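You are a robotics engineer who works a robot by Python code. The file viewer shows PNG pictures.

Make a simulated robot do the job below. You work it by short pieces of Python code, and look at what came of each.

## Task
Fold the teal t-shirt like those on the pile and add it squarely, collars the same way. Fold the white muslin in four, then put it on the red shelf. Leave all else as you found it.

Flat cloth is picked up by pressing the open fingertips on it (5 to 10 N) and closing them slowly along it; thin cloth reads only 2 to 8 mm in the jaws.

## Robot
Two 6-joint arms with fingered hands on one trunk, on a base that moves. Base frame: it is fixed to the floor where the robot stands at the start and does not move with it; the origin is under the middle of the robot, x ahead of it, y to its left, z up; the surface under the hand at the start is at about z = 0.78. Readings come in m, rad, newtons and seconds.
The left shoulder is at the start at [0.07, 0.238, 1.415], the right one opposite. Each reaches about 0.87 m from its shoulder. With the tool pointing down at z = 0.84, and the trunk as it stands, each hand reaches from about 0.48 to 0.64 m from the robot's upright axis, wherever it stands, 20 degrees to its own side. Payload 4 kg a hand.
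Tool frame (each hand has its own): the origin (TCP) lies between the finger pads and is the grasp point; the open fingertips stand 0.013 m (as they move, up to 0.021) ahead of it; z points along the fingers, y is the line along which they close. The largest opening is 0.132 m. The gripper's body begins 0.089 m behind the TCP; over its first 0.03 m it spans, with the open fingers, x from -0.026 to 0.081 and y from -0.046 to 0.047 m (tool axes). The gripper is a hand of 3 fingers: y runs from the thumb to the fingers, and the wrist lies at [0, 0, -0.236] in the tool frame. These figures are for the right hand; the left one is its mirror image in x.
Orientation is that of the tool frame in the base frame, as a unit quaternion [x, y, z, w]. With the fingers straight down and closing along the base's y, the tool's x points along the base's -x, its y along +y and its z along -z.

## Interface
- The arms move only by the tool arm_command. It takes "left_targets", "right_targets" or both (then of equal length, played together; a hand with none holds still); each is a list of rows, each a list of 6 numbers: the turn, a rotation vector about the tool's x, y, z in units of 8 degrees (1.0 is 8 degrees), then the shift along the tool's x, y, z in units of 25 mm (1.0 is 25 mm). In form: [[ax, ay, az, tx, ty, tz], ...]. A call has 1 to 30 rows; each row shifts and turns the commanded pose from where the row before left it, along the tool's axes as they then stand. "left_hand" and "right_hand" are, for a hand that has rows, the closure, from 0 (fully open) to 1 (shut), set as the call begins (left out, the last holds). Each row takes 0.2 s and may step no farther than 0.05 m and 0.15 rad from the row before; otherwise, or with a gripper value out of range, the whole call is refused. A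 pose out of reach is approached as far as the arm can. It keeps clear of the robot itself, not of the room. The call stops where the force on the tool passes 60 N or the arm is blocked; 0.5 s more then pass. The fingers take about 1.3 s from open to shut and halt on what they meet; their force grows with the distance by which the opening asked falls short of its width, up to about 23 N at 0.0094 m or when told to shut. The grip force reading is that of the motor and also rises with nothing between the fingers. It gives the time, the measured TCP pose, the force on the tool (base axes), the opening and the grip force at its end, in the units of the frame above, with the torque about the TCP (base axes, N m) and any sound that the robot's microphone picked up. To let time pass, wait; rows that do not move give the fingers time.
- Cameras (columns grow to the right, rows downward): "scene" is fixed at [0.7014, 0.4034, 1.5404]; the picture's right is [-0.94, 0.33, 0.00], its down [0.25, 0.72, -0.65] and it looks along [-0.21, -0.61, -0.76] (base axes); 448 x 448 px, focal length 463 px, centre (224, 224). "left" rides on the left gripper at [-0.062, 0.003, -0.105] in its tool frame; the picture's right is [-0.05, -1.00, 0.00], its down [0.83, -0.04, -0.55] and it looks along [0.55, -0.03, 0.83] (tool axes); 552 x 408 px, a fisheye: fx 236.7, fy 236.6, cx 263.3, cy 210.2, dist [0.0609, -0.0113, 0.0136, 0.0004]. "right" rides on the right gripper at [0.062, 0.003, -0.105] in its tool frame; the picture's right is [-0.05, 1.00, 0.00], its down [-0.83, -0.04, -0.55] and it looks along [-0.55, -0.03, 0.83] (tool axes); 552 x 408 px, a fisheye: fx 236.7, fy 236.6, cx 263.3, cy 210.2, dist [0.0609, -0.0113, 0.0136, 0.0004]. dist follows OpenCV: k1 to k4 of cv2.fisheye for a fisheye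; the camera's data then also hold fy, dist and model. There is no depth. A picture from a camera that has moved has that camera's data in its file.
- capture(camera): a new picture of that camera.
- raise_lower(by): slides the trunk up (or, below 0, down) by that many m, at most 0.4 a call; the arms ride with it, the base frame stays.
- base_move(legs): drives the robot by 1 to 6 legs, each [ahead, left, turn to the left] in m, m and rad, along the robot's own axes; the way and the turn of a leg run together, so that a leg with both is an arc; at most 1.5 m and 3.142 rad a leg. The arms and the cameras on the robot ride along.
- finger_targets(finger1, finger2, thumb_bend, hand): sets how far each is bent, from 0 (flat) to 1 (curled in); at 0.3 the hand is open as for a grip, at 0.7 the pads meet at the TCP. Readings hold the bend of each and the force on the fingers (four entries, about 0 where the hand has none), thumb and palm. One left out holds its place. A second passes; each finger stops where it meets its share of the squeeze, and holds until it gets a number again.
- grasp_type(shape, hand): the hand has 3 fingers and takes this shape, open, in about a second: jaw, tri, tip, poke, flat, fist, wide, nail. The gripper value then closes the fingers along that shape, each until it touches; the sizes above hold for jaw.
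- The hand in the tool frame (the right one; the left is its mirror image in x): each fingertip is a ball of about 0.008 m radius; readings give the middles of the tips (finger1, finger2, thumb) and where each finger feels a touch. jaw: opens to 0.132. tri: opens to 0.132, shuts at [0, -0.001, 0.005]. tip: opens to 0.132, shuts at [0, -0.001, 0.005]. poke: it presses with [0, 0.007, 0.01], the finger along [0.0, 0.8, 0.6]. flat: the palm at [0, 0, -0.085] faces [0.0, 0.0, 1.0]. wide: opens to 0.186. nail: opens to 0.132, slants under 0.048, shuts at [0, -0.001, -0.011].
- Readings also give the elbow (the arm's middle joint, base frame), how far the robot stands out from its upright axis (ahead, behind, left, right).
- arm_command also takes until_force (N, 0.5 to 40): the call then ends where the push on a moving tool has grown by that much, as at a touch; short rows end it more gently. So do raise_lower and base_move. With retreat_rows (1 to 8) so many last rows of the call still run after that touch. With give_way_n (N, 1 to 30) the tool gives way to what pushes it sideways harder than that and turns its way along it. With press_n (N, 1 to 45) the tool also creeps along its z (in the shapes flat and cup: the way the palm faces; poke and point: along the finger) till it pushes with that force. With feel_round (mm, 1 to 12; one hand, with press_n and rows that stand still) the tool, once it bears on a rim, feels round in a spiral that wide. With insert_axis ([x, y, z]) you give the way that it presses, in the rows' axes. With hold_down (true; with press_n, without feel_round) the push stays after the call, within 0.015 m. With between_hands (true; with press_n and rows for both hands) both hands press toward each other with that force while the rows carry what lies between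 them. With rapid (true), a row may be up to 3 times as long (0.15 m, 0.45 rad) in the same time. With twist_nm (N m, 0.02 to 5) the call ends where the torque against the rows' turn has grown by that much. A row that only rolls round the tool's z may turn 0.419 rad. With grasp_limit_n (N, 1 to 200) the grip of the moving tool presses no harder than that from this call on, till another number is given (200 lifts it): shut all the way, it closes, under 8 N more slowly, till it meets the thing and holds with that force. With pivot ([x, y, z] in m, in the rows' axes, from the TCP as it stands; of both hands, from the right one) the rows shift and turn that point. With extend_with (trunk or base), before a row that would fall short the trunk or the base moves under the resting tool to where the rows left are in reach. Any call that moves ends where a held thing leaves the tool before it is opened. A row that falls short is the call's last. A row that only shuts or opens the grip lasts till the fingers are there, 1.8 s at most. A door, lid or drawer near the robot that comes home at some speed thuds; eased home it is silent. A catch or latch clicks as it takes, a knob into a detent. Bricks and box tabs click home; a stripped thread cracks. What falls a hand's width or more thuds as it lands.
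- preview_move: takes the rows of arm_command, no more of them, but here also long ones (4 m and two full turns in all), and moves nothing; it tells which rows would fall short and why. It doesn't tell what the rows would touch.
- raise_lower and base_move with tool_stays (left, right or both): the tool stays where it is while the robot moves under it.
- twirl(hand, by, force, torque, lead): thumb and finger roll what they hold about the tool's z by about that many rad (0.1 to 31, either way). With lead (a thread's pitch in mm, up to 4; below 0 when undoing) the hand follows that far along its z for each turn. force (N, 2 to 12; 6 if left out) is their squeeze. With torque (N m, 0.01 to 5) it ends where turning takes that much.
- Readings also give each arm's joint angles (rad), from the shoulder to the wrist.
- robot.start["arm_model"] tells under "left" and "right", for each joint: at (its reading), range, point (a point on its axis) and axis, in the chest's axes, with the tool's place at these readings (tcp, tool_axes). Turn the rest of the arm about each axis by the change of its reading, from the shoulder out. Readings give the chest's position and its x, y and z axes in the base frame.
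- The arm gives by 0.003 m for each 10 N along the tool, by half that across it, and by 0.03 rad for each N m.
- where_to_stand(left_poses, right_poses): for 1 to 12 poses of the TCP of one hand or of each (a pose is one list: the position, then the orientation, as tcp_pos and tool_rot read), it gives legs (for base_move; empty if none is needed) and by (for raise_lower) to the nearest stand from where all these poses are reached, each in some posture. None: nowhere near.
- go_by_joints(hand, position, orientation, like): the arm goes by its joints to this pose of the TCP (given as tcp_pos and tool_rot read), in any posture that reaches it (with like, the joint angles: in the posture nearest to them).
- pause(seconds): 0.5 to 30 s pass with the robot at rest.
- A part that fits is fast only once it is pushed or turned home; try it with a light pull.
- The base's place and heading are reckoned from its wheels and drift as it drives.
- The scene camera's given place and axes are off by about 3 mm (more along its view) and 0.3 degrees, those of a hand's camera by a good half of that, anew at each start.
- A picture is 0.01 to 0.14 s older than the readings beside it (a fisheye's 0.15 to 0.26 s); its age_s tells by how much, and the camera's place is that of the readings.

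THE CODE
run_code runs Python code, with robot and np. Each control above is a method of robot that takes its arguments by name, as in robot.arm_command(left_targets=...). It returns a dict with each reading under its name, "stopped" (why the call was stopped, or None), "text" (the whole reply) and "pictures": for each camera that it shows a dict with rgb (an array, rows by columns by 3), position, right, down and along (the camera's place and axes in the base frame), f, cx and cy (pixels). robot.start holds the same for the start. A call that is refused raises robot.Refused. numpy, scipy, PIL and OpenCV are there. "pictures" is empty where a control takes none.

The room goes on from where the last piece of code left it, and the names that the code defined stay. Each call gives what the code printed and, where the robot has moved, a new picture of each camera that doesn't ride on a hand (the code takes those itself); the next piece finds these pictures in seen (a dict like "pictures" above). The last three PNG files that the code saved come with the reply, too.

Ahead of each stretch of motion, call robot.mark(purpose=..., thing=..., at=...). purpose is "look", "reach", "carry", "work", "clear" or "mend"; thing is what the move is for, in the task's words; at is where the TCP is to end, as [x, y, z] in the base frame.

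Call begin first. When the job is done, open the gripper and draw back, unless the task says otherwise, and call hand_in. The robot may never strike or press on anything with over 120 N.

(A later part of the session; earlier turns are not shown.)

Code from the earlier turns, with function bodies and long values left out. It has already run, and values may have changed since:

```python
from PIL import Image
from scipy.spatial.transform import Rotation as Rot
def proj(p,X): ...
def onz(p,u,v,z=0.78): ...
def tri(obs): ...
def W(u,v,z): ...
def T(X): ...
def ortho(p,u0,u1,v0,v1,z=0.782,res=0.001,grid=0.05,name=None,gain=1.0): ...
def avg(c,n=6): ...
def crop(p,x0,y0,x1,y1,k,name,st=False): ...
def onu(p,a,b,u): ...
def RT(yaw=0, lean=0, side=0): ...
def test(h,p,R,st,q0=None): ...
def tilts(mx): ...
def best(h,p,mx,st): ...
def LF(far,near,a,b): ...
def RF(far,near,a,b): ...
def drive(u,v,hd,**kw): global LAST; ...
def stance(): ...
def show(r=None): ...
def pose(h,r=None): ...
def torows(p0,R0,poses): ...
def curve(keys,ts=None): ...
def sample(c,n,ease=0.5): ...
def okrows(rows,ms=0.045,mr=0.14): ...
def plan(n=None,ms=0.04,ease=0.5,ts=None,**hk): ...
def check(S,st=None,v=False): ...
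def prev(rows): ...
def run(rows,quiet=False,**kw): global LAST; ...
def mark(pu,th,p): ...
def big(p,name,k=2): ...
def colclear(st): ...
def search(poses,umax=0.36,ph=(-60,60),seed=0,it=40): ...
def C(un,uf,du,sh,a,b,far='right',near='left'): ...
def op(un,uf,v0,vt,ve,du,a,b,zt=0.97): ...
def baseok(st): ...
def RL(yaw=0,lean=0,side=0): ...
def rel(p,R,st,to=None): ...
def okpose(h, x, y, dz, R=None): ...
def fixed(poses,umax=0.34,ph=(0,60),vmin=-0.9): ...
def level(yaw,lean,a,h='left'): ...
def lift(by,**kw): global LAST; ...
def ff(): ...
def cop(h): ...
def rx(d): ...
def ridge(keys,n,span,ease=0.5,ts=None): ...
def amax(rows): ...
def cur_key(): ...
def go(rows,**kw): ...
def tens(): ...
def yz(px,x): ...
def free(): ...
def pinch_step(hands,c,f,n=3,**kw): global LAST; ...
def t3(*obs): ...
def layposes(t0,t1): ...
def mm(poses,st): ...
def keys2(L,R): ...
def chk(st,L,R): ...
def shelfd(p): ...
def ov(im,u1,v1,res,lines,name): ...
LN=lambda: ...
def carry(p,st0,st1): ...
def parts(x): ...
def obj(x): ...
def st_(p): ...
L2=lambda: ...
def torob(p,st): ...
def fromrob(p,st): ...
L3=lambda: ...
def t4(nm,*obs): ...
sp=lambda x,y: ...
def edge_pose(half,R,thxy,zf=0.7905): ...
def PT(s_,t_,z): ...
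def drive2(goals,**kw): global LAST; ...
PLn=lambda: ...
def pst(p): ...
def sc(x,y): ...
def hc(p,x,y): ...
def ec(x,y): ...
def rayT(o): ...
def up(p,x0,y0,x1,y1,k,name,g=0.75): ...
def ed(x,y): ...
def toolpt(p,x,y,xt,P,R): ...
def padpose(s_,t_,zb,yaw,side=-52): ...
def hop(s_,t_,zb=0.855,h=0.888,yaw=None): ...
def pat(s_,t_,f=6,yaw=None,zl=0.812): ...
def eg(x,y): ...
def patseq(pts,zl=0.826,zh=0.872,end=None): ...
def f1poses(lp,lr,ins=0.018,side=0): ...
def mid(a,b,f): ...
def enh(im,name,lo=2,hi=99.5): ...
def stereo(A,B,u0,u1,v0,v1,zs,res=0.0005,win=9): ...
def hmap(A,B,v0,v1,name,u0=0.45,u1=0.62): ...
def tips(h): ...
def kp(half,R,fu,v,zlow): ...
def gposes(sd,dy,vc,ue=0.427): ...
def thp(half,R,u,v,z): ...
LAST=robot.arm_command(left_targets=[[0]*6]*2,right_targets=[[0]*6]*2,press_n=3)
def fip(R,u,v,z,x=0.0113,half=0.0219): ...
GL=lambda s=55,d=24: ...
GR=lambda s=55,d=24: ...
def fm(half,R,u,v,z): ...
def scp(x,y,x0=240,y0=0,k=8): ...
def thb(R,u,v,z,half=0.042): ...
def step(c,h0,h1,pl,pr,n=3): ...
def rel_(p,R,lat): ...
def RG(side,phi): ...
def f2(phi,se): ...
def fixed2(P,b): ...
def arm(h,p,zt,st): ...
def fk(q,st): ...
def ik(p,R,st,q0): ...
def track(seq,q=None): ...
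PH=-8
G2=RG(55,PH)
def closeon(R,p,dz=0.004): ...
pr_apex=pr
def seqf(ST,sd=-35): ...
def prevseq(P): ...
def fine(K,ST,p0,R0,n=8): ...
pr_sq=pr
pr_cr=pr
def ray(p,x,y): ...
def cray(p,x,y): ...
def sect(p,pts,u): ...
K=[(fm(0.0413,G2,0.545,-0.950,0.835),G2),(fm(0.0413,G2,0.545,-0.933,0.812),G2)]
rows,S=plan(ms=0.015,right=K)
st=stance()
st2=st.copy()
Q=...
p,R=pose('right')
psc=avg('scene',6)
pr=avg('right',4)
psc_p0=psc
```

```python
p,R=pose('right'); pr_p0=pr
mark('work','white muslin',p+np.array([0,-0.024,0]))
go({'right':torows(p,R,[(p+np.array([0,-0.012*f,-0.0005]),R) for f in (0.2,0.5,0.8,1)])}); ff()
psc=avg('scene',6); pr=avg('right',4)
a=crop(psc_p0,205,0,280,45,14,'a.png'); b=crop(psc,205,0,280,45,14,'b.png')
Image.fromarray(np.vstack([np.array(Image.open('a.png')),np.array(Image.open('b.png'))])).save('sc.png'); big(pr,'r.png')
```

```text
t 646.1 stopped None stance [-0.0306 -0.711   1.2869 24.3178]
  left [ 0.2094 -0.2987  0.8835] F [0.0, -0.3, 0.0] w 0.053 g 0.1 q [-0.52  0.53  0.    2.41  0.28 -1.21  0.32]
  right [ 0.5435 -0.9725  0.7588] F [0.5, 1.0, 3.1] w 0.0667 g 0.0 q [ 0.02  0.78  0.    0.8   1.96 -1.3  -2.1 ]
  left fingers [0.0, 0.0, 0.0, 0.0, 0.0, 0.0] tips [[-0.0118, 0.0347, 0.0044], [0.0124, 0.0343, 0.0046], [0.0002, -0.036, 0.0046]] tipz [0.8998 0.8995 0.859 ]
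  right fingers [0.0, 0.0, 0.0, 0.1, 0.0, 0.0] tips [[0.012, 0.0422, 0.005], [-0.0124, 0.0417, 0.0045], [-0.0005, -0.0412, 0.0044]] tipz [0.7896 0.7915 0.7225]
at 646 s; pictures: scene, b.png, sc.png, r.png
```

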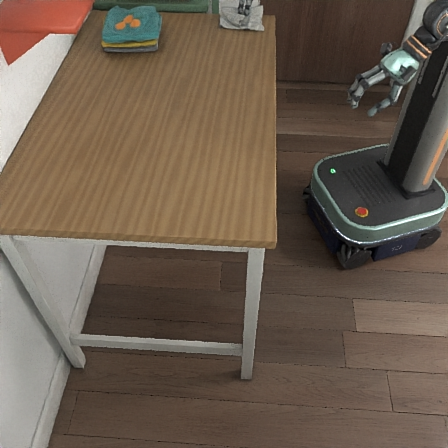

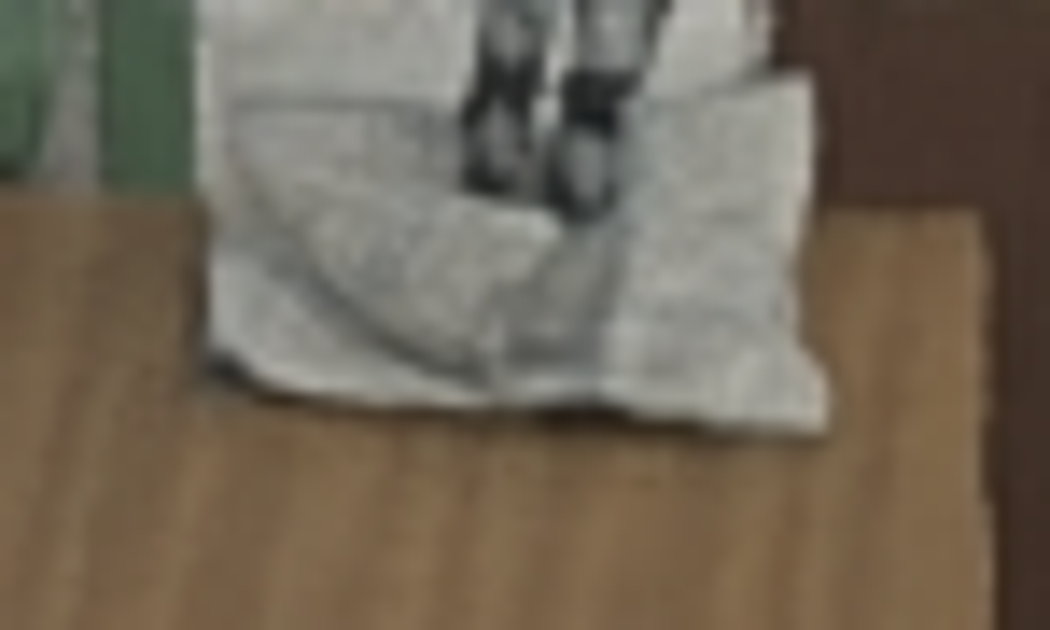

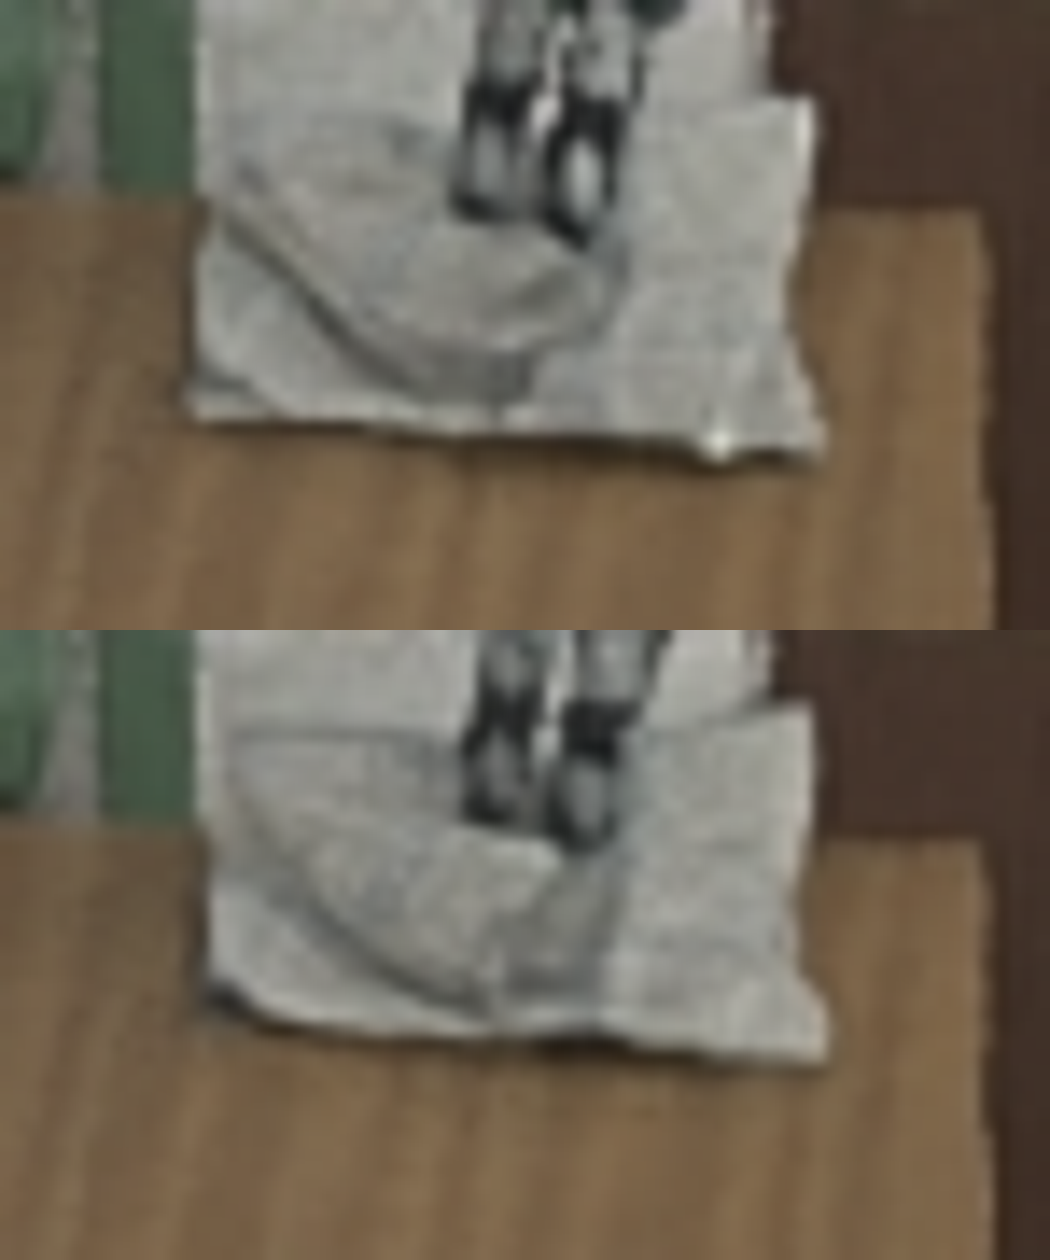

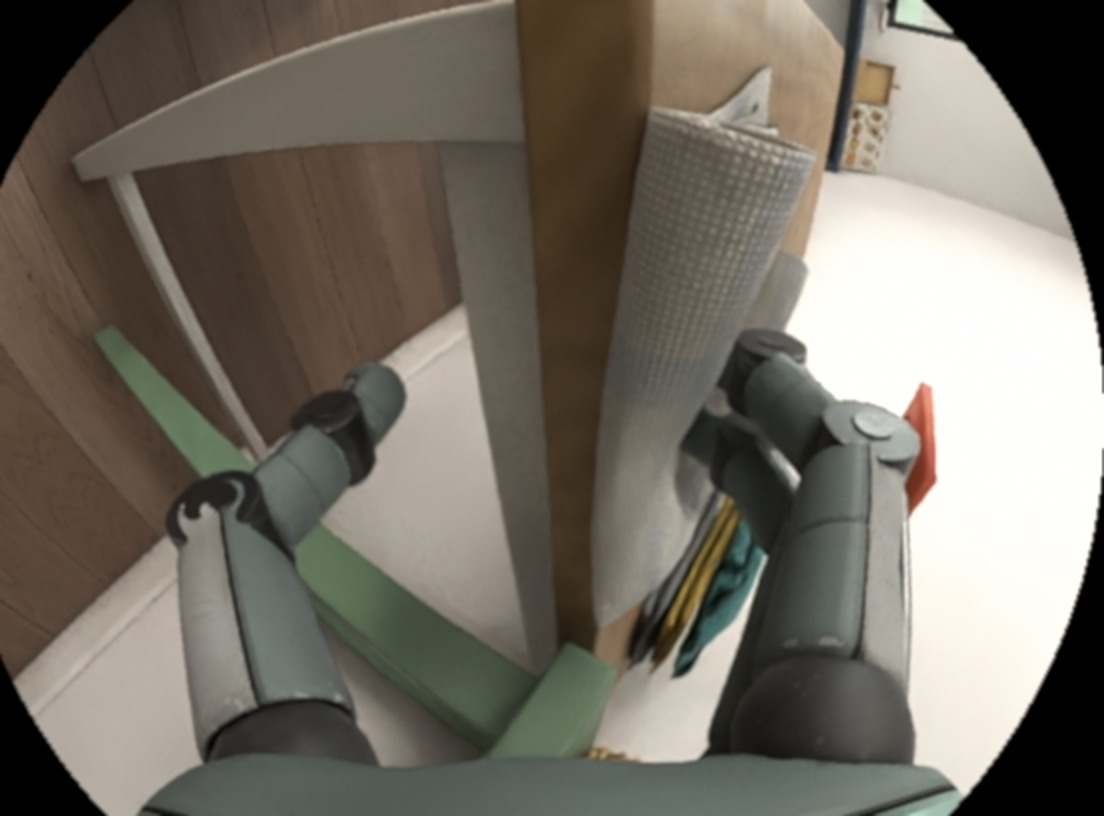

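```python
p,R=pose('right')
go({'right':torows(p,R,[(p+np.array([0,-0.011*f,-0.0003]),R) for f in (0.25,0.6,0.9,1)]+[(p+np.array([0,-0.011,0.006]),R),(fm(0.0413,G2,0.545,-0.955,0.806),G2)])},quiet=True)
mark('reach','white muslin',(0.545,-0.969,0.79))
for c,h0,h1 in ((0.7,0.0413,0.028),(0.84,0.028,0.0185)):
    go({'right':torows(*pose('right'),[(fm(h0+(h1-h0)*f,G2,0.545,-0.955,0.806),G2) for f in (0.5,0.9,1)])},right_hand=c,quiet=True)
show(); ff()
p,R=pose('right'); print('thumb',p+R@np.array(LAST['right_tips'][2]) if 'right_tips' in LAST else [k for k in LAST if 'tip' in k])
psc=avg('scene',4); pr=avg('right',4)
crop(psc,205,0,280,45,14,'sc.png'); big(pr,'r.png')
```

```text
t 650.2 stopped None stance [-0.0306 -0.711   1.2869 24.3178]
  left [ 0.2096 -0.2991  0.8836] F [-0.1, -0.2, -0.3] w 0.053 g 0.1 q [-0.52  0.53  0.    2.41  0.28 -1.21  0.32]
  right [ 0.5446 -0.9701  0.7939] F [-0.2, -0.4, -0.1] w 0.0226 g 0.2 q [-0.1   0.87  0.    1.    2.05 -1.24 -1.98]
  left fingers [0.0, 0.0, 0.0, 0.0, 0.0, 0.0] tips [[-0.0118, 0.0347, 0.0044], [0.0124, 0.0343, 0.0046], [0.0002, -0.036, 0.0046]] tipz [0.8999 0.8996 0.8592]
  right fingers [0.0, 0.0, 0.0, 0.0, 0.1, 0.0] tips [[0.0122, 0.0166, 0.0052], [-0.0121, 0.0204, 0.0052], [0.0004, -0.0184, 0.0045]] tipz [0.8036 0.8085 0.7763]
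thumb ['left_fingertips', 'right_fingertips']
at 651 s; pictures: scene, sc.png, r.png
```

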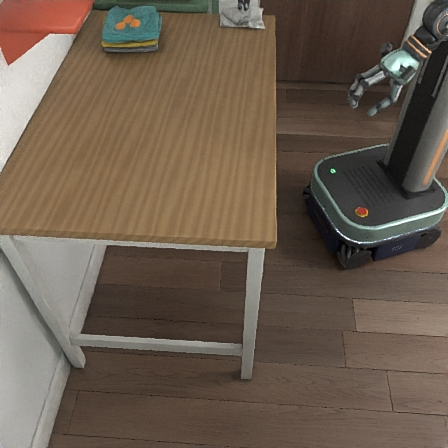

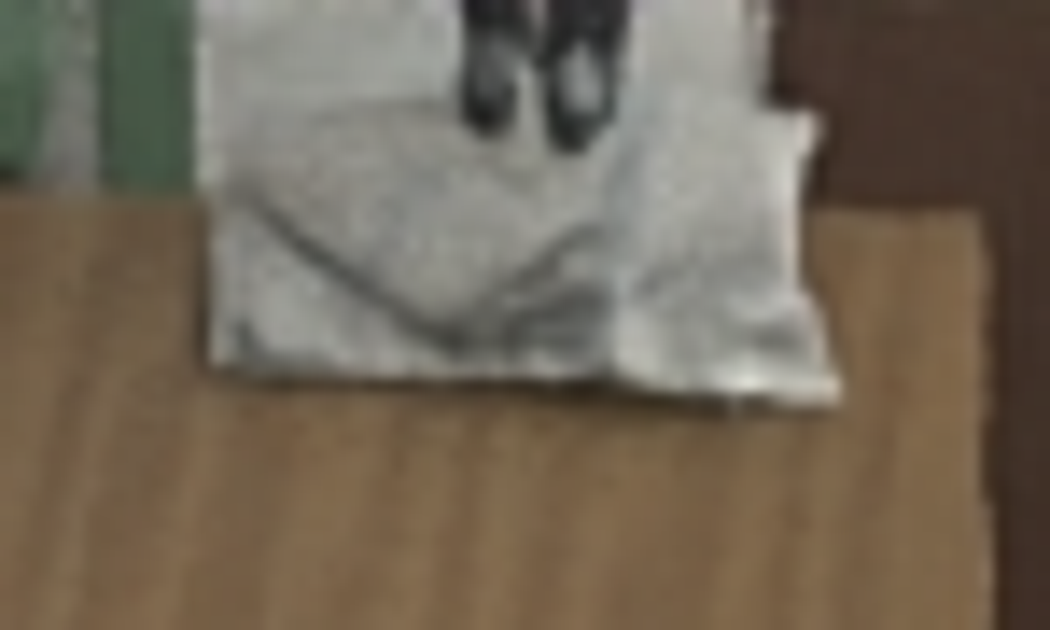

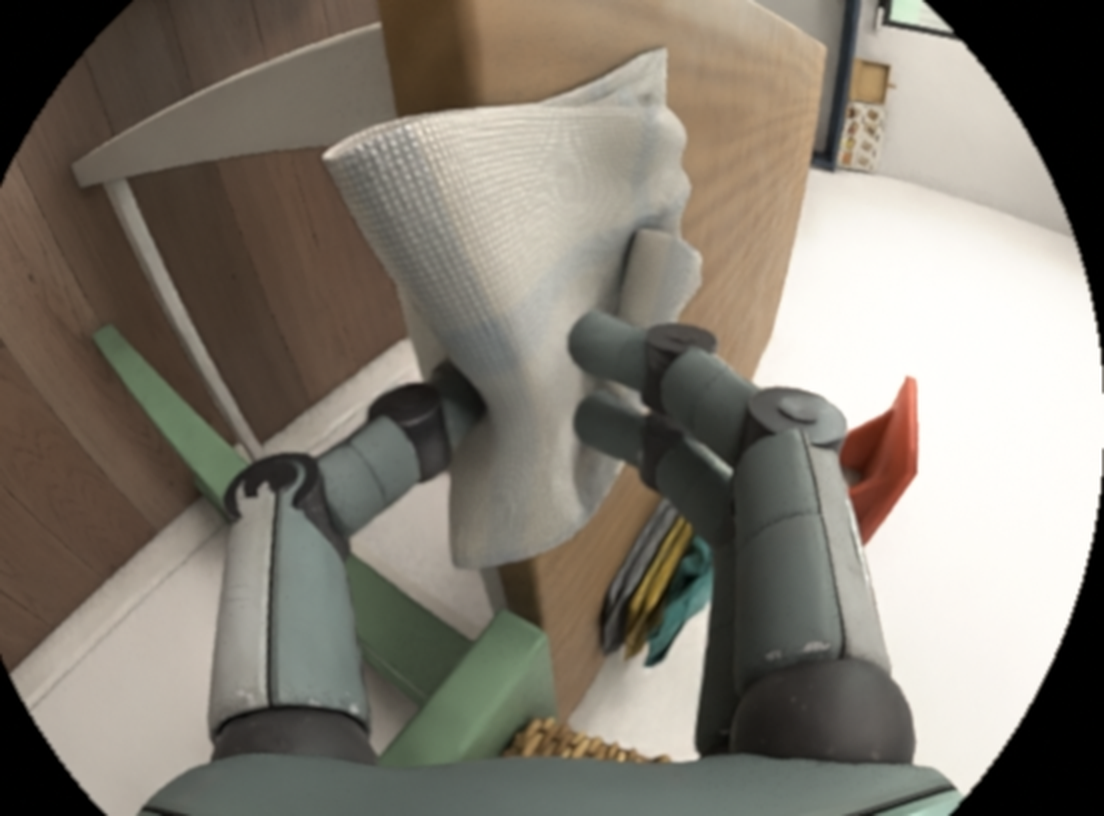

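```python
def onu(p,x,y,u):
    C,d=cray(*hc(p,x,y)); return C+d*(u-C[0])/d[0]
for xy in ((455,355),(490,335),(540,295),(620,235)):
    print(xy,np.round(onu(pr,*xy,0.521),4))
print('near end',np.round(onu(pr,324,157,0.473),4),np.round(onu(pr,324,157,0.478),4),'far',np.round(onu(pr,455,560,0.618),4),'mid',np.round(onu(pr,487,405,0.545),4))
p,R=pose('right'); tips=LAST['right_fingertips']; print(tips)
tp=np.array(list(tips.values()) if isinstance(tips,dict) else tips)
X=np.array([p+R@t for t in tp]); print(np.round(X,4))
print(proj(pr,np.array([W(*x) for x in X]))*2)
crop(pr,180,120,340,300,6,'r.png')
```

```text
(455, 355) [ 0.521  -0.9894  0.7905]
(490, 335) [ 0.521  -0.9795  0.792 ]
(540, 295) [ 0.521  -0.9578  0.7908]
(620, 235) [ 0.521  -0.9066  0.7887]
near end [ 0.473  -1.0229  0.814 ] [ 0.478  -0.9994  0.7765] far [ 0.618  -0.9894  0.7693] mid [ 0.545  -0.9773  0.786 ]
[[0.0122, 0.0166, 0.0052], [-0.0121, 0.0204, 0.0052], [0.0004, -0.0184, 0.0045]]
[[ 0.5333 -0.955   0.8036]
 [ 0.5574 -0.9555  0.8085]
 [ 0.5447 -0.977   0.7763]]
[[589.14   344.4475]
 [600.9805 422.2199]
 [458.9434 391.5231]]
at 651 s; pictures: r.png
```

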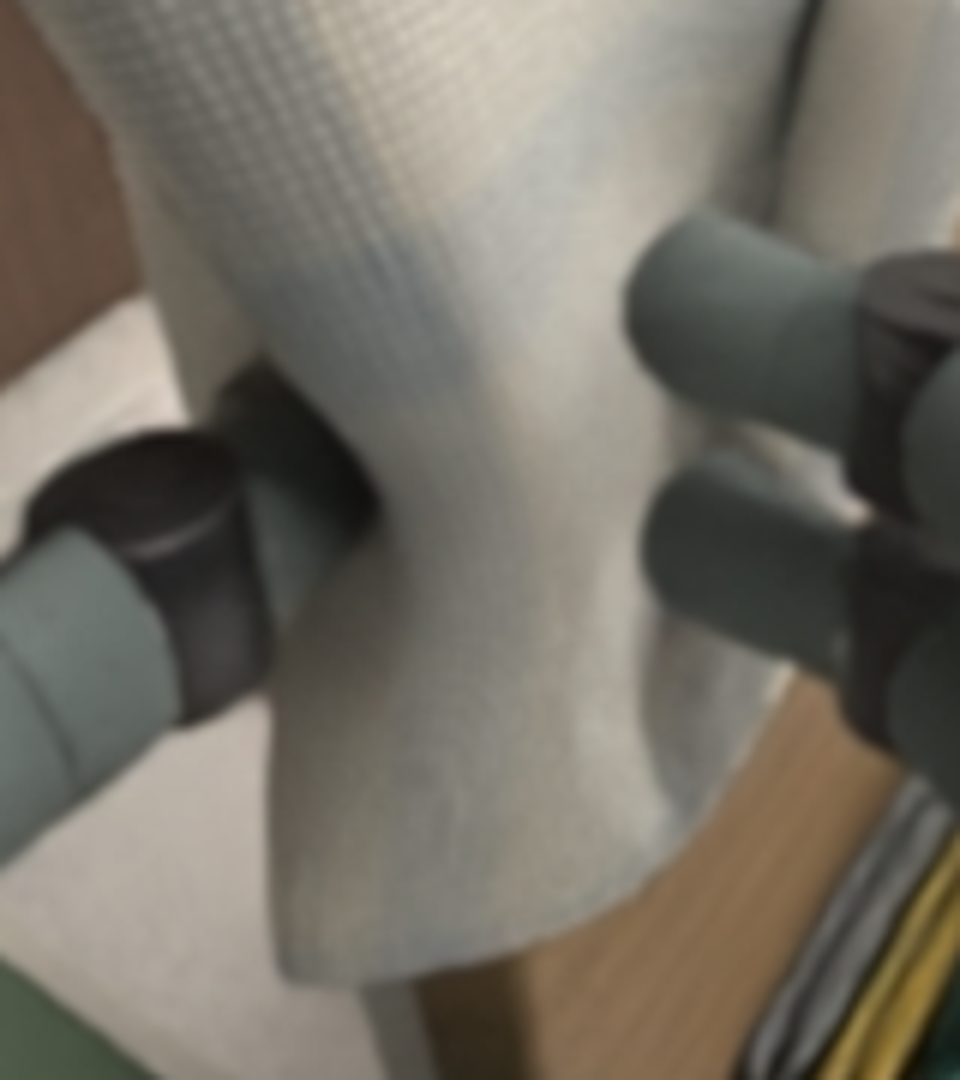

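```python
go({'right':torows(*pose('right'),[thb(G2,0.545,-0.975,0.780,half=0.015),thb(G2,0.545,-0.973,0.783,half=0.011)]+[thb(G2,0.545,-0.9715,0.7845,half=0.0078)]*4)},right_hand=1.0); ff()
pr=avg('right',3); big(pr,'r.png')
```

```text
t 652.3 stopped None stance [-0.0306 -0.711   1.2869 24.3178]
  left [ 0.2095 -0.2991  0.8836] F [0.0, 0.1, -0.2] w 0.053 g 0.1 q [-0.52  0.53  0.    2.41  0.28 -1.21  0.32]
  right [ 0.5441 -0.9701  0.7937] F [-0.6, -0.4, 1.3] w 0.0 g 11.5 q [-0.11  0.87  0.    1.    2.06 -1.23 -2.  ]
  left fingers [0.0, 0.0, 0.0, 0.1, 0.0, 0.0] tips [[-0.0118, 0.0347, 0.0044], [0.0124, 0.0343, 0.0046], [0.0002, -0.036, 0.0046]] tipz [0.8999 0.8996 0.8592]
  right fingers [0.0, 0.0, 0.0, 0.1, 0.1, 0.0] tips [[0.0119, 0.0075, 0.0058], [-0.0115, 0.0048, 0.0066], [-0.0003, -0.0114, 0.0049]] tipz [0.7956 0.7949 0.7816]
at 653 s; pictures: scene, r.png
```

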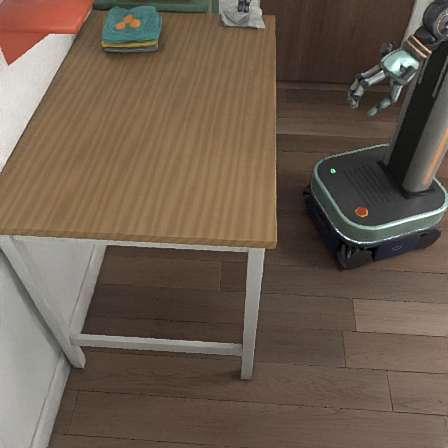

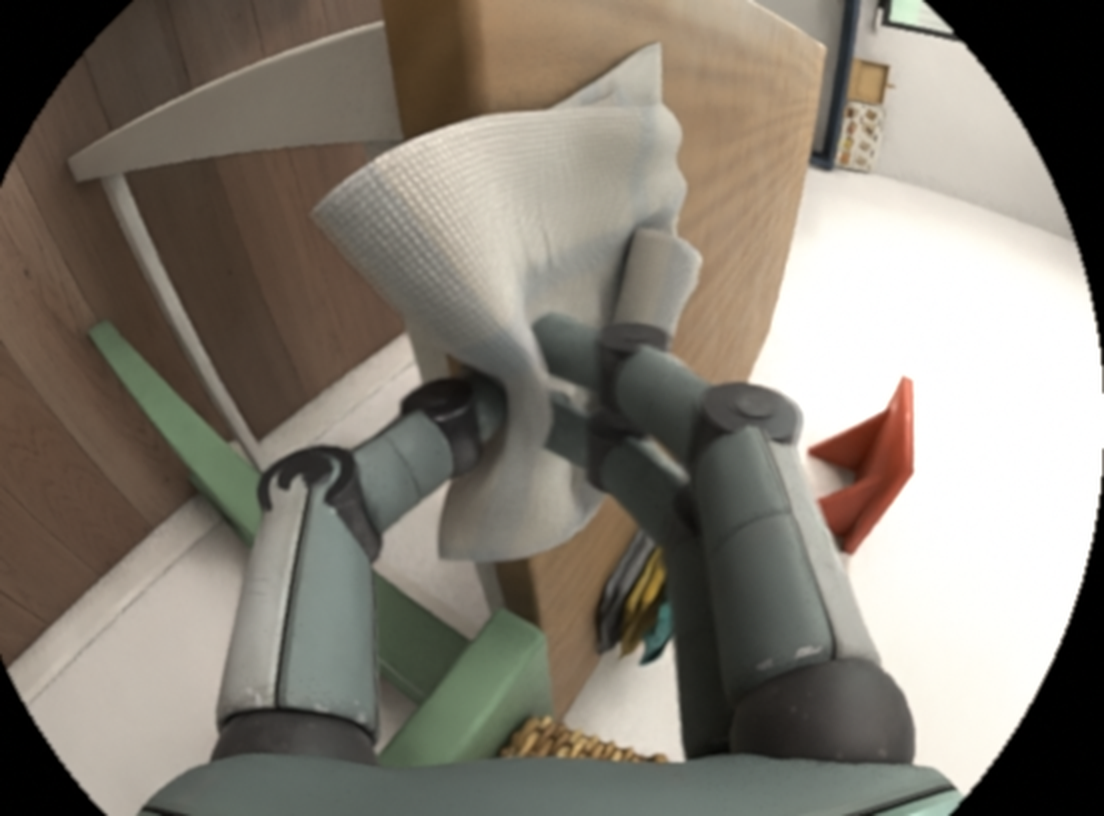

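```python
K=[((0.545,-0.958,0.83),RG(50,PH)),((0.546,-0.915,0.895),RG(28,PH)),((0.548,-0.875,0.965),RG(0,PH))]
rows,S=plan(ms=0.02,right=K)
print(len(rows['right'])); print(np.round(track([(p,R,stance()) for p,R in S['right']])[::3],2))
mark('carry','white muslin',(0.92,-0.40,1.095))
go(rows); ff()
psc=avg('scene',4); pr=avg('right',4)
crop(psc,190,0,290,80,10,'sc.png'); big(pr,'r.png')
```

```text
13
[[-0.18  0.93  0.    1.12  2.08 -1.17 -1.93]
 [-0.37  1.18  0.    1.51  2.02 -0.9  -1.59]
 [-0.3   1.29  0.    1.82  1.53 -0.97 -1.  ]
 [ 0.05  0.95  0.    1.96  1.03 -1.62 -0.81]
 [ 0.24  0.67  0.    1.98  0.69 -2.02 -0.9 ]]
t 655.8 stopped None stance [-0.0306 -0.711   1.2869 24.3178]
  left [ 0.2094 -0.2988  0.8836] F [0.1, -0.3, -0.2] w 0.053 g 0.1 q [-0.53  0.53  0.    2.42  0.28 -1.21  0.32]
  right [ 0.5473 -0.8755  0.9636] F [-0.9, -0.2, 0.8] w 0.0 g 13.7 q [ 0.24  0.67  0.    2.    0.69 -2.01 -0.89]
  left fingers [0.0, 0.0, 0.1, 0.0, 0.1, 0.0] tips [[-0.0118, 0.0347, 0.0044], [0.0124, 0.0343, 0.0046], [0.0002, -0.036, 0.0046]] tipz [0.8999 0.8996 0.8591]
  right fingers [0.0, 0.0, 0.0, 0.0, 0.0, 0.0] tips [[0.0115, 0.0054, 0.0053], [-0.0115, 0.005, 0.0045], [0.0001, -0.0097, 0.0049]] tipz [0.9567 0.9608 0.9587]
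at 656 s; pictures: scene, sc.png, r.png
```

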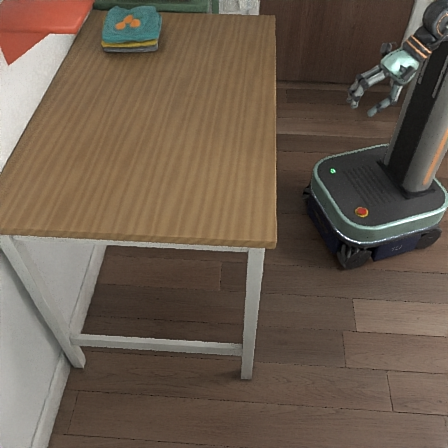

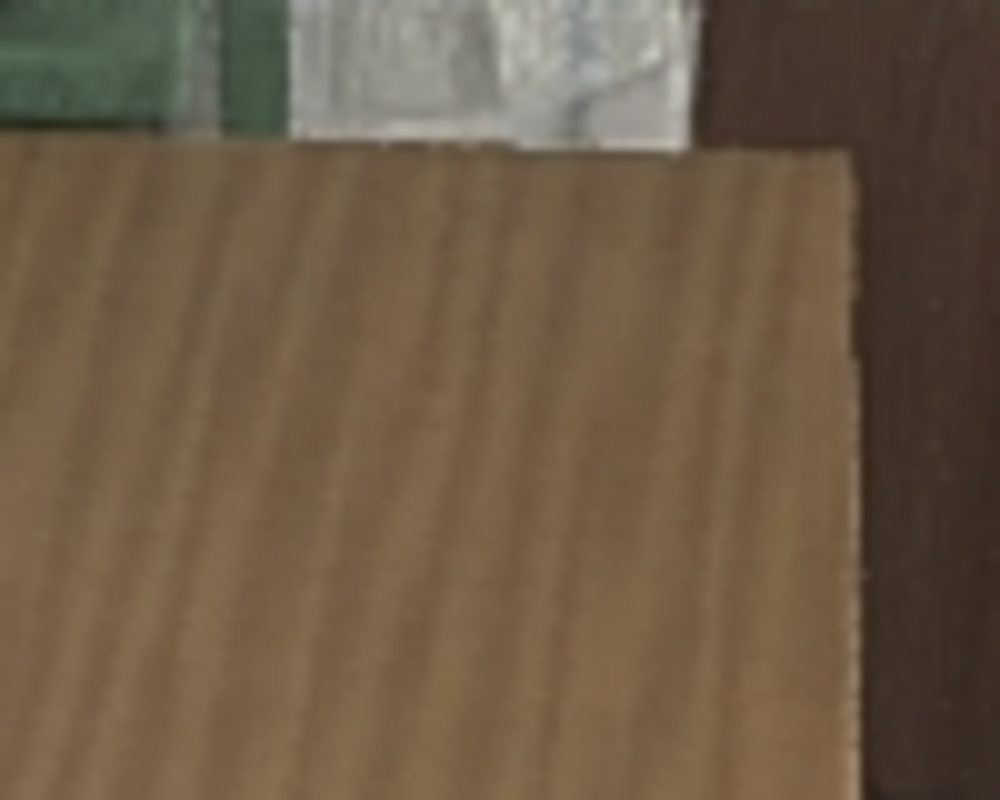

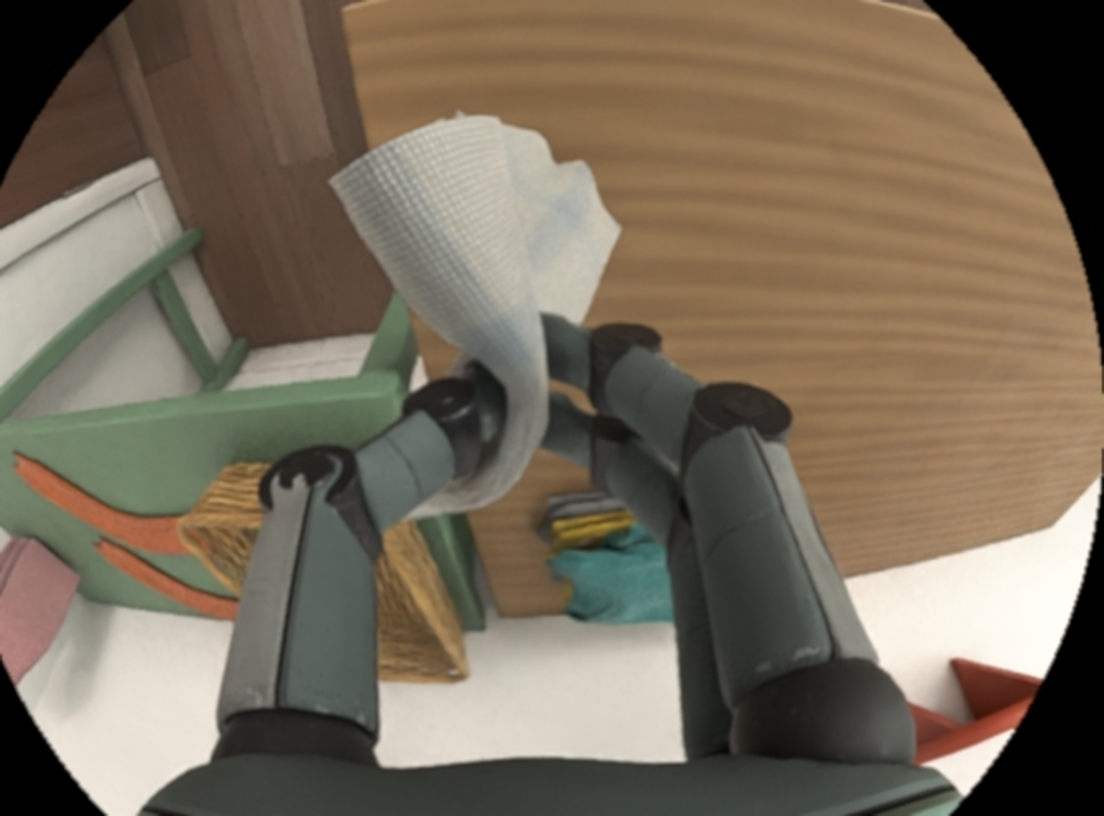

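```python
st=stance(); p0,R0=pose('right')
def ride(p,R,a,b):
    d=np.radians(b[3]-a[3]); M=Rot.from_euler('z',d).as_matrix()
    return M@(p-np.array([a[0],a[1],a[2]]))+np.array([b[0],b[1],b[2]]),M@R
for ST in ([0.15,-0.33,1.40,24.3],[0.15,-0.30,1.45,18],[0.17,-0.27,1.42,12]):
    ST=np.array(ST,float); p1,R1=ride(p0,R0,st,ST); pl,Rl=ride(*pose('left'),st,ST)
    K=[((0.74,-0.45,1.17),RL(-45,0,25)),((0.80,-0.41,1.245),RL(-85,0,40)),((0.93,-0.40,1.245),RL(-90,0,40)),((1.0,-0.40,1.21),RL(-90,0,40)),((0.96,-0.40,1.14),RL(-90,0,50)),((0.92,-0.40,1.097),RL(-90,0,55)),((0.84,-0.40,1.10),RL(-90,0,55))]
    s=fine(K,ST,p1,R1,n=6); Q=track(s)
    print(ST,np.round(p1,3),'left',np.round(pl,3)); print(np.round(Q[5::6],2))
    check({'right':[(a,b) for a,b,_ in s]},ST)
    print('px',np.round(proj(psc,np.array([W(*p1),W(*(p1-[0,0,0.13]))]))))
```

```text
[ 0.15 -0.33  1.4  24.3 ] [ 0.728 -0.495  1.077] left [0.39  0.082 0.997]
[[ 0.26  0.85  0.    2.03  1.01 -1.86 -0.39]
 [ 0.25  1.    0.    2.11  1.14 -1.66  0.1 ]
 [ 0.4   0.74  0.    2.23  0.75 -1.88  0.47]
 [ 0.57  0.3   0.    2.13  0.08 -2.03  0.34]
 [ 0.86  0.26  0.    1.48 -0.01 -1.7   0.28]
 [ 0.56  0.24  0.    1.55 -0.09 -1.3   0.37]
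 [ 0.14  0.15  0.    2.   -0.25 -1.27  0.44]]
right n 42 min margin -0.013 reach 0.087 q1 0.15 q5 2.05 shelf wrist 0.216 elbow 0.332
px [[154. -19.]
 [160.  34.]]
[ 0.15 -0.3   1.45 18.  ] [ 0.706 -0.527  1.127] left [0.434 0.083 1.047]
[[ 0.27  0.69  0.    1.97  0.86 -1.89 -0.49]
 [ 0.27  0.69  0.    2.03  0.89 -1.73 -0.08]
 [ 0.36  0.46  0.    2.15  0.49 -1.83  0.24]
 [ 0.49  0.15  0.    2.02 -0.02 -1.83  0.23]
 [ 0.85  0.15  0.    1.32 -0.05 -1.51  0.22]
 [ 0.55  0.13  0.    1.4  -0.13 -1.1   0.3 ]
 [ 0.13  0.05  0.    1.84 -0.26 -1.07  0.34]]
right n 42 min margin 0.004 reach 0.065 q1 0.05 q5 1.98 shelf wrist 0.216 elbow 0.377
px [[163. -47.]
 [168.   9.]]
[ 0.17 -0.27  1.42 12.  ] [ 0.7   -0.554  1.097] left [0.492 0.081 1.017]
[[ 0.35  0.6   0.    1.99  0.83 -1.99 -0.5 ]
 [ 0.4   0.55  0.    2.05  0.83 -1.89 -0.1 ]
 [ 0.48  0.3   0.    2.15  0.39 -1.97  0.13]
 [ 0.59  0.03  0.    1.99 -0.08 -1.88  0.11]
 [ 0.93  0.06  0.    1.28 -0.07 -1.54  0.15]
 [ 0.57  0.04  0.    1.46 -0.13 -1.16  0.2 ]
 [ 0.16 -0.04  0.    1.91 -0.22 -1.13  0.19]]
right n 42 min margin -0.003 reach 0.068 q1 -0.04 q5 2.01 shelf wrist 0.216 elbow 0.363
px [[169. -37.]
 [173.  16.]]
at 656 s; pictures: none, as the robot has not moved
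```

```python
ST=np.array([0.15,-0.30,1.39,24.3]); print(baseok(ST),colclear(ST))
mark('carry','white muslin',(0.92,-0.40,1.095))
lift(0.103)
drive(0.15,-0.30,24.3); ff()
psc=avg('scene',6); pr=avg('right',4)
crop(psc,100,0,200,80,10,'sc.png'); big(pr,'r.png')
```

```text
0.10510557774426849 0.27808866630109647
t 658.1 stopped None stance [-0.0306 -0.711   1.39   24.3178]
  left [ 0.2095 -0.2988  0.9858] F [0.5, -0.1, -0.2] w 0.053 g 0.1 q [-0.53  0.53  0.    2.41  0.28 -1.21  0.32]
  right [ 0.5482 -0.8754  1.0652] F [-1.0, -0.5, 0.9] w 0.0 g 14.2 q [ 0.23  0.67  0.    1.99  0.69 -2.01 -0.9 ]
t 661.6 stopped None stance [ 0.1436 -0.2905  1.39   24.1459]
  left [0.3847 0.1209 0.9863] F [0.3, -0.1, -0.2] w 0.053 g 0.0 q [-0.53  0.53  0.    2.41  0.28 -1.21  0.32]
  right [ 0.7255 -0.4541  1.0662] F [-1.0, -0.3, 1.1] w 0.0 g 13.9 q [ 0.23  0.67  0.    2.    0.69 -2.01 -0.9 ]
  left fingers [0.0, 0.0, 0.1, 0.0, 0.0, 0.1] tips [[-0.0118, 0.0347, 0.0044], [0.0124, 0.0343, 0.0046], [0.0002, -0.036, 0.0046]] tipz [1.0026 1.0023 0.9619]
  right fingers [0.0, 0.1, 0.1, 0.0, 0.0, 0.1] tips [[0.0115, 0.0054, 0.0053], [-0.0115, 0.005, 0.0045], [0.0001, -0.0097, 0.0049]] tipz [1.0593 1.0634 1.0613]
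at 662 s; pictures: scene, sc.png, r.png
```

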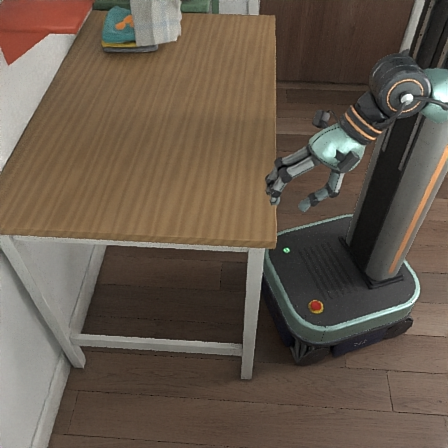

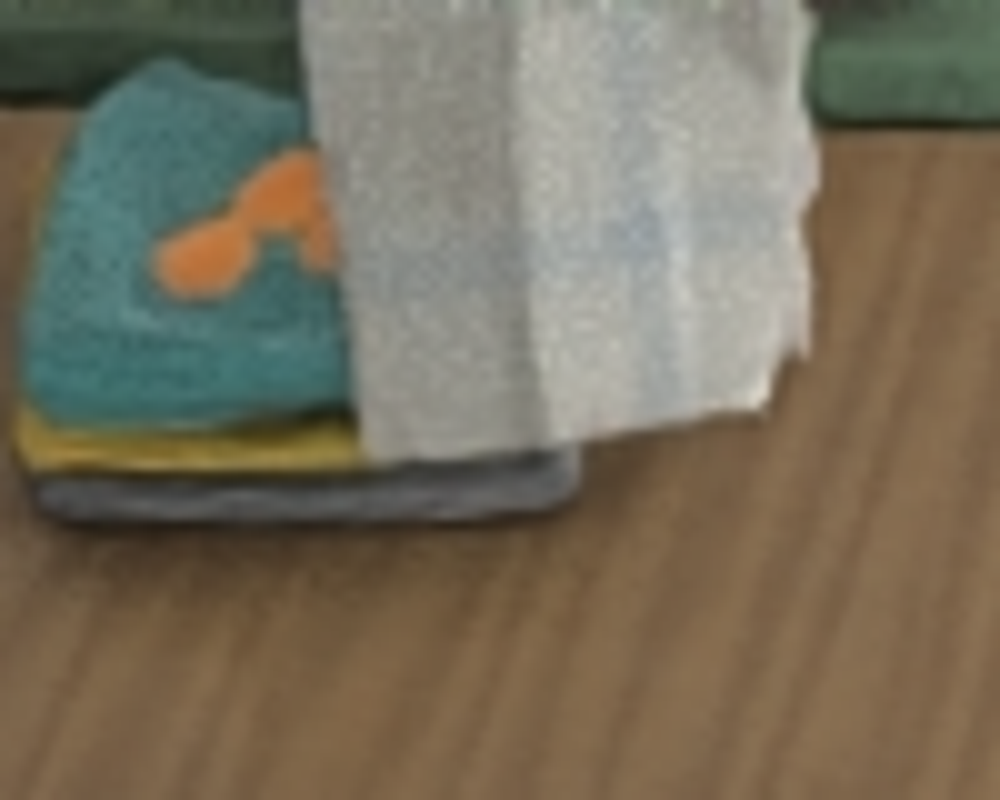

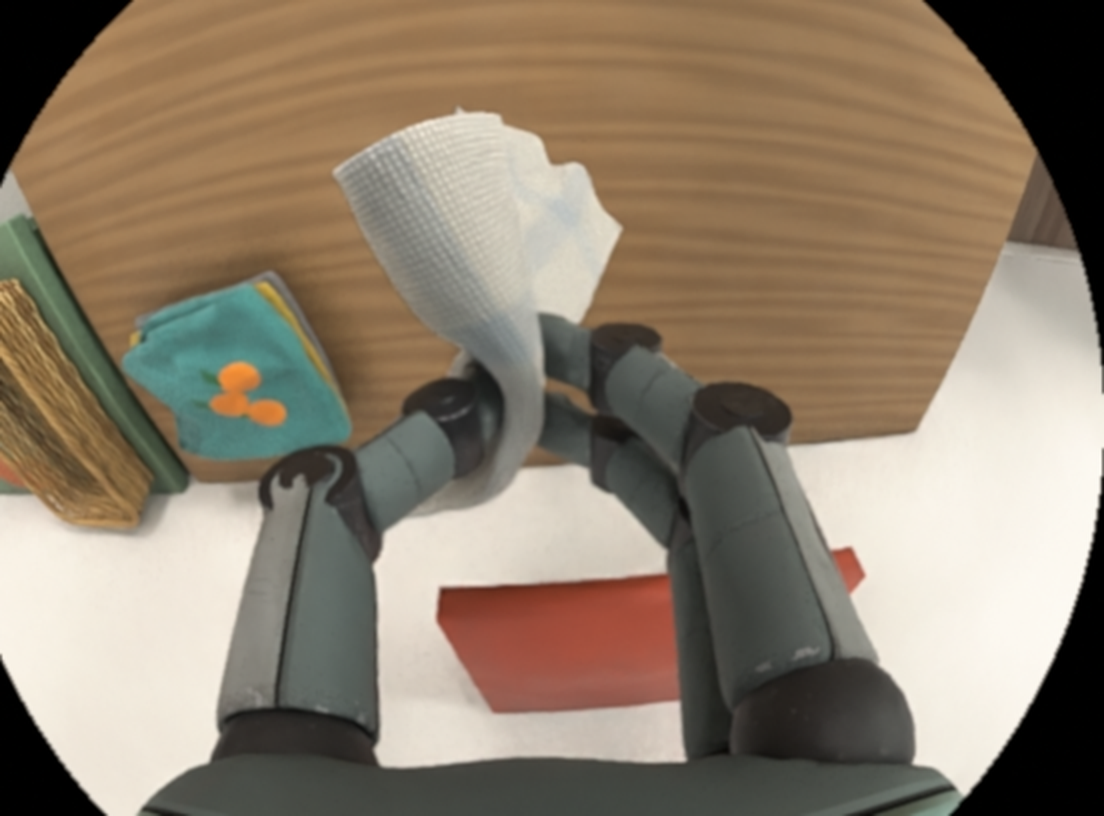

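```python
pr_sh=pr
for nm,xy,z in (('FR top',(437,616),1.064),('FR bot',(441,590),1.044),('BR',(495,712),1.064),('B',(675,700),1.064),('FL top',(865,574),1.064),('FL bot',(851,547),1.044)):
    print(nm,np.round(T(onz(*hc(pr,*xy),z)),4))
for nm,xy in (('tabBR',(190,483)),('tabBL',(916,430)),('tabB',(560,465))):
    print(nm,np.round(T(onz(*hc(pr,*xy),0.78)),4))
print('cloth tip',t3(hc(pr,620,230),scp(550,445,100,0,10)))
print('cloth near',t3(hc(pr,580,162),scp(762,410,100,0,10)))
print(T(pr['position']))
crop(pr,200,250,460,370,4,'r.png')
```

```text
FR top [ 0.8587 -0.5046  1.064 ]
FR bot [ 0.8694 -0.5066  1.044 ]
BR [ 1.051  -0.4962  1.064 ]
B [ 1.0476 -0.3494  1.064 ]
FL top [ 0.854  -0.2824  1.064 ]
FL bot [ 0.8581 -0.2798  1.044 ]
tabBR [ 1.083  -0.9575  0.78  ]
tabBL [1.0387 0.0755 0.78  ]
tabB [ 1.0631 -0.428   0.78  ]
[ 0.7223 -0.4123  0.9614] [0.0042 0.0042]
cloth tip [ 0.7223 -0.4123  0.9614]
[ 0.6816 -0.4312  0.9643] [0.0053 0.0053]
cloth near [ 0.6816 -0.4312  0.9643]
[ 0.6474 -0.4525  1.1615]
at 662 s; pictures: r.png
```

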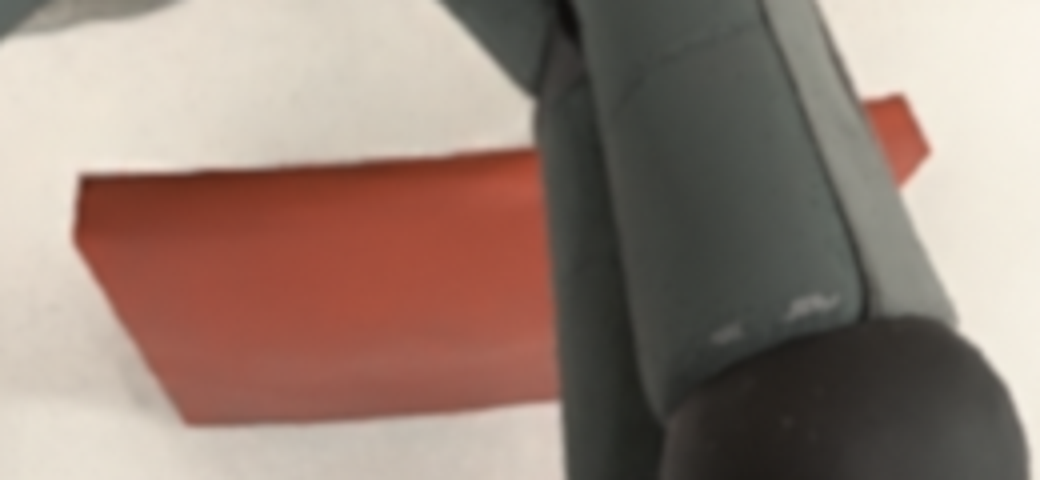

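```python
def RS(side,yaw=-88.5): return Rot.from_euler('z',yaw,degrees=True).as_matrix()@RG(side,PH)
VC=-0.392
K=[((0.735,-0.44,1.15),RS(28,-40)),((0.78,-0.405,1.225),RS(48,-80)),((0.87,VC,1.235),RS(48)),((0.945,VC,1.225),RS(46))]
K2=[((0.98,VC,1.20),RS(45)),((0.945,VC,1.14),RS(50)),((0.905,VC,1.095),RS(55)),((0.83,VC,1.10),RS(55))]
rows,S=plan(ms=0.03,right=K)
s=[(p,R,stance()) for p,R in S['right']]+fine(K2,stance(),*K[-1],n=2)
Q=track(s); print(len(rows['right'])); print(np.round(Q[::2],2)); print(Q.min(0).round(2),Q.max(0).round(2))
prevseq(K+K2)
go(rows); ff()
psc=avg('scene',4); pr=avg('right',4)
big(pr,'r.png')
```

```text
28
[[ 0.24  0.69  0.    1.98  0.72 -1.98 -0.86]
 [ 0.22  0.76  0.    2.01  0.82 -1.92 -0.72]
 [ 0.2   0.86  0.    2.04  0.93 -1.83 -0.55]
 [ 0.15  0.98  0.    2.07  1.05 -1.69 -0.36]
 [ 0.09  1.15  0.    2.11  1.15 -1.5  -0.14]
 [-0.05  1.43  0.    2.18  1.24 -1.18  0.15]
 [-0.1   1.57  0.    2.25  1.15 -1.05  0.49]
 [-0.08  1.57  0.    2.33  0.96 -1.09  0.8 ]
 [ 0.18  0.96  0.    2.37  0.64 -1.62  0.64]
 [ 0.31  0.58  0.    2.35  0.26 -1.86  0.46]
 [ 0.42  0.33  0.    2.24 -0.06 -1.9   0.31]
 [ 0.56  0.24  0.    2.   -0.18 -1.81  0.28]
 [ 0.66  0.25  0.    1.81 -0.18 -1.74  0.29]
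 [ 0.73  0.26  0.    1.66 -0.16 -1.66  0.28]
 [ 0.81  0.26  0.    1.42 -0.15 -1.52  0.28]
 [ 0.64  0.26  0.    1.53 -0.17 -1.42  0.34]
 [ 0.39  0.23  0.    1.69 -0.26 -1.26  0.44]
 [ 0.22  0.19  0.    1.9  -0.32 -1.29  0.46]]
[-0.11  0.16  0.    1.42 -0.35 -1.98 -0.86] [ 0.81  1.57  0.    2.37  1.24 -1.04  0.8 ]
right hand would fall short: row 1 (row 1: the arm can't take that pose from this posture; short by 0.005 m and 0.052 rad; another posture of the arm reaches the last pose; with extend_with the robot looks for a place from which the rows are in reach)
right fingertips at the last pose, as now bent (base frame): [[0.623, -0.679, 1.099], [0.611, -0.699, 1.102], [0.609, -0.686, 1.089]]
Traceback (most recent call last):
  File "code286", line 9, in <module>
    go(rows); ff()
    ~~^^^^^^
  File "code41", line 4, in go
    assert t.startswith('every'),t[:500]
           ~~~~~~~~~~~~^^^^^^^^^
AssertionError: right hand would fall short: row 12, 13 (row 12: the arm can't take that pose from this posture; short by 0.008 m and 0.087 rad; another posture of the arm reaches the last pose; with extend_with the robot looks for a place from which the rows are in reach)
right fingertips at the last pose, as now bent (base frame): [[0.728, -0.724, 1.224], [0.716, -0.744, 1.227], [0.712, -0.73, 1.215]]
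at 662 s; pictures: scene
```

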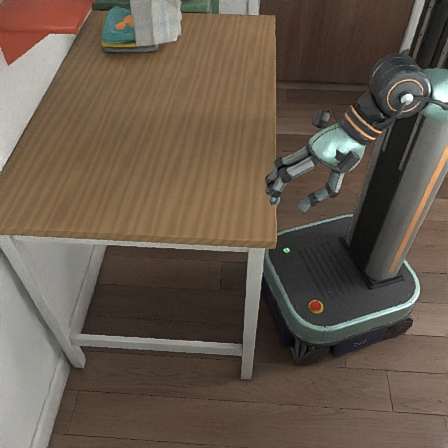

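```python
st=stance(); st2=st.copy(); st2[2]=1.488; p0,R0=pose('right'); p1=p0+[0,0,st2[2]-st[2]]
K=[((0.75,-0.43,1.205),RS(22,-45)),((0.80,-0.40,1.23),RS(40,-80)),((0.87,VC,1.23),RS(45)),((0.945,VC,1.225),RS(45))]
Q=track(fine(K+K2,st2,p1,R0,n=4)); print(np.round(Q[1::2],2))
assert Q[:,5].min()>-2.0 and Q[:,3].max()<2.35
lift(st2[2]-st[2])
rows,S=plan(ms=0.03,right=K); print(len(rows['right']))
go(rows); ff()
psc=avg('scene',4); pr=avg('right',4)
big(pr,'r.png')
```

```text
[[ 0.23  0.72  0.    2.    0.76 -1.94 -0.71]
 [ 0.21  0.77  0.    2.02  0.82 -1.88 -0.51]
 [ 0.2   0.81  0.    2.04  0.86 -1.81 -0.32]
 [ 0.19  0.84  0.    2.06  0.86 -1.75 -0.14]
 [ 0.18  0.84  0.    2.09  0.83 -1.71  0.03]
 [ 0.18  0.79  0.    2.13  0.73 -1.7   0.19]
 [ 0.2   0.7   0.    2.16  0.57 -1.74  0.29]
 [ 0.23  0.54  0.    2.16  0.34 -1.77  0.33]
 [ 0.27  0.37  0.    2.12  0.07 -1.76  0.33]
 [ 0.37  0.24  0.    1.94 -0.16 -1.64  0.35]
 [ 0.5   0.24  0.    1.7  -0.18 -1.51  0.37]
 [ 0.64  0.25  0.    1.41 -0.16 -1.37  0.35]
 [ 0.58  0.24  0.    1.36 -0.2  -1.22  0.4 ]
 [ 0.37  0.2   0.    1.47 -0.3  -1.06  0.51]
 [ 0.2   0.17  0.    1.6  -0.4  -0.99  0.58]
 [ 0.04  0.12  0.    1.82 -0.43 -1.06  0.57]]
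t 663.5 stopped None stance [ 0.1436 -0.2905  1.488  24.1459]
  left [0.3853 0.121  1.0837] F [0.1, -0.1, -0.5] w 0.053 g 0.0 q [-0.53  0.53  0.    2.41  0.28 -1.21  0.32]
  right [ 0.7258 -0.4543  1.1632] F [-1.2, -0.2, 0.7] w 0.0 g 14.6 q [ 0.23  0.67  0.    2.    0.68 -2.01 -0.9 ]
24
t 669.1 stopped None stance [ 0.1436 -0.2905  1.488  24.1459]
  left [0.3849 0.1212 1.0846] F [0.2, -0.6, -0.2] w 0.053 g 0.1 q [-0.53  0.53  0.    2.42  0.28 -1.21  0.32]
  right [ 0.9449 -0.3923  1.2267] F [-0.3, -0.3, 1.1] w 0.0 g 14.3 q [ 0.58  0.25  0.    1.56 -0.17 -1.45  0.35]
  left fingers [0.1, 0.1, 0.1, 0.1, 0.1, 0.0] tips [[-0.0118, 0.0347, 0.0044], [0.0124, 0.0343, 0.0046], [0.0002, -0.036, 0.0046]] tipz [1.1009 1.1006 1.0602]
  right fingers [0.0, 0.1, 0.0, 0.0, 0.0, 0.1] tips [[0.0115, 0.0054, 0.0053], [-0.0115, 0.005, 0.0045], [0.0001, -0.0097, 0.0049]] tipz [1.2257 1.2282 1.2164]
at 670 s; pictures: scene, r.png
```

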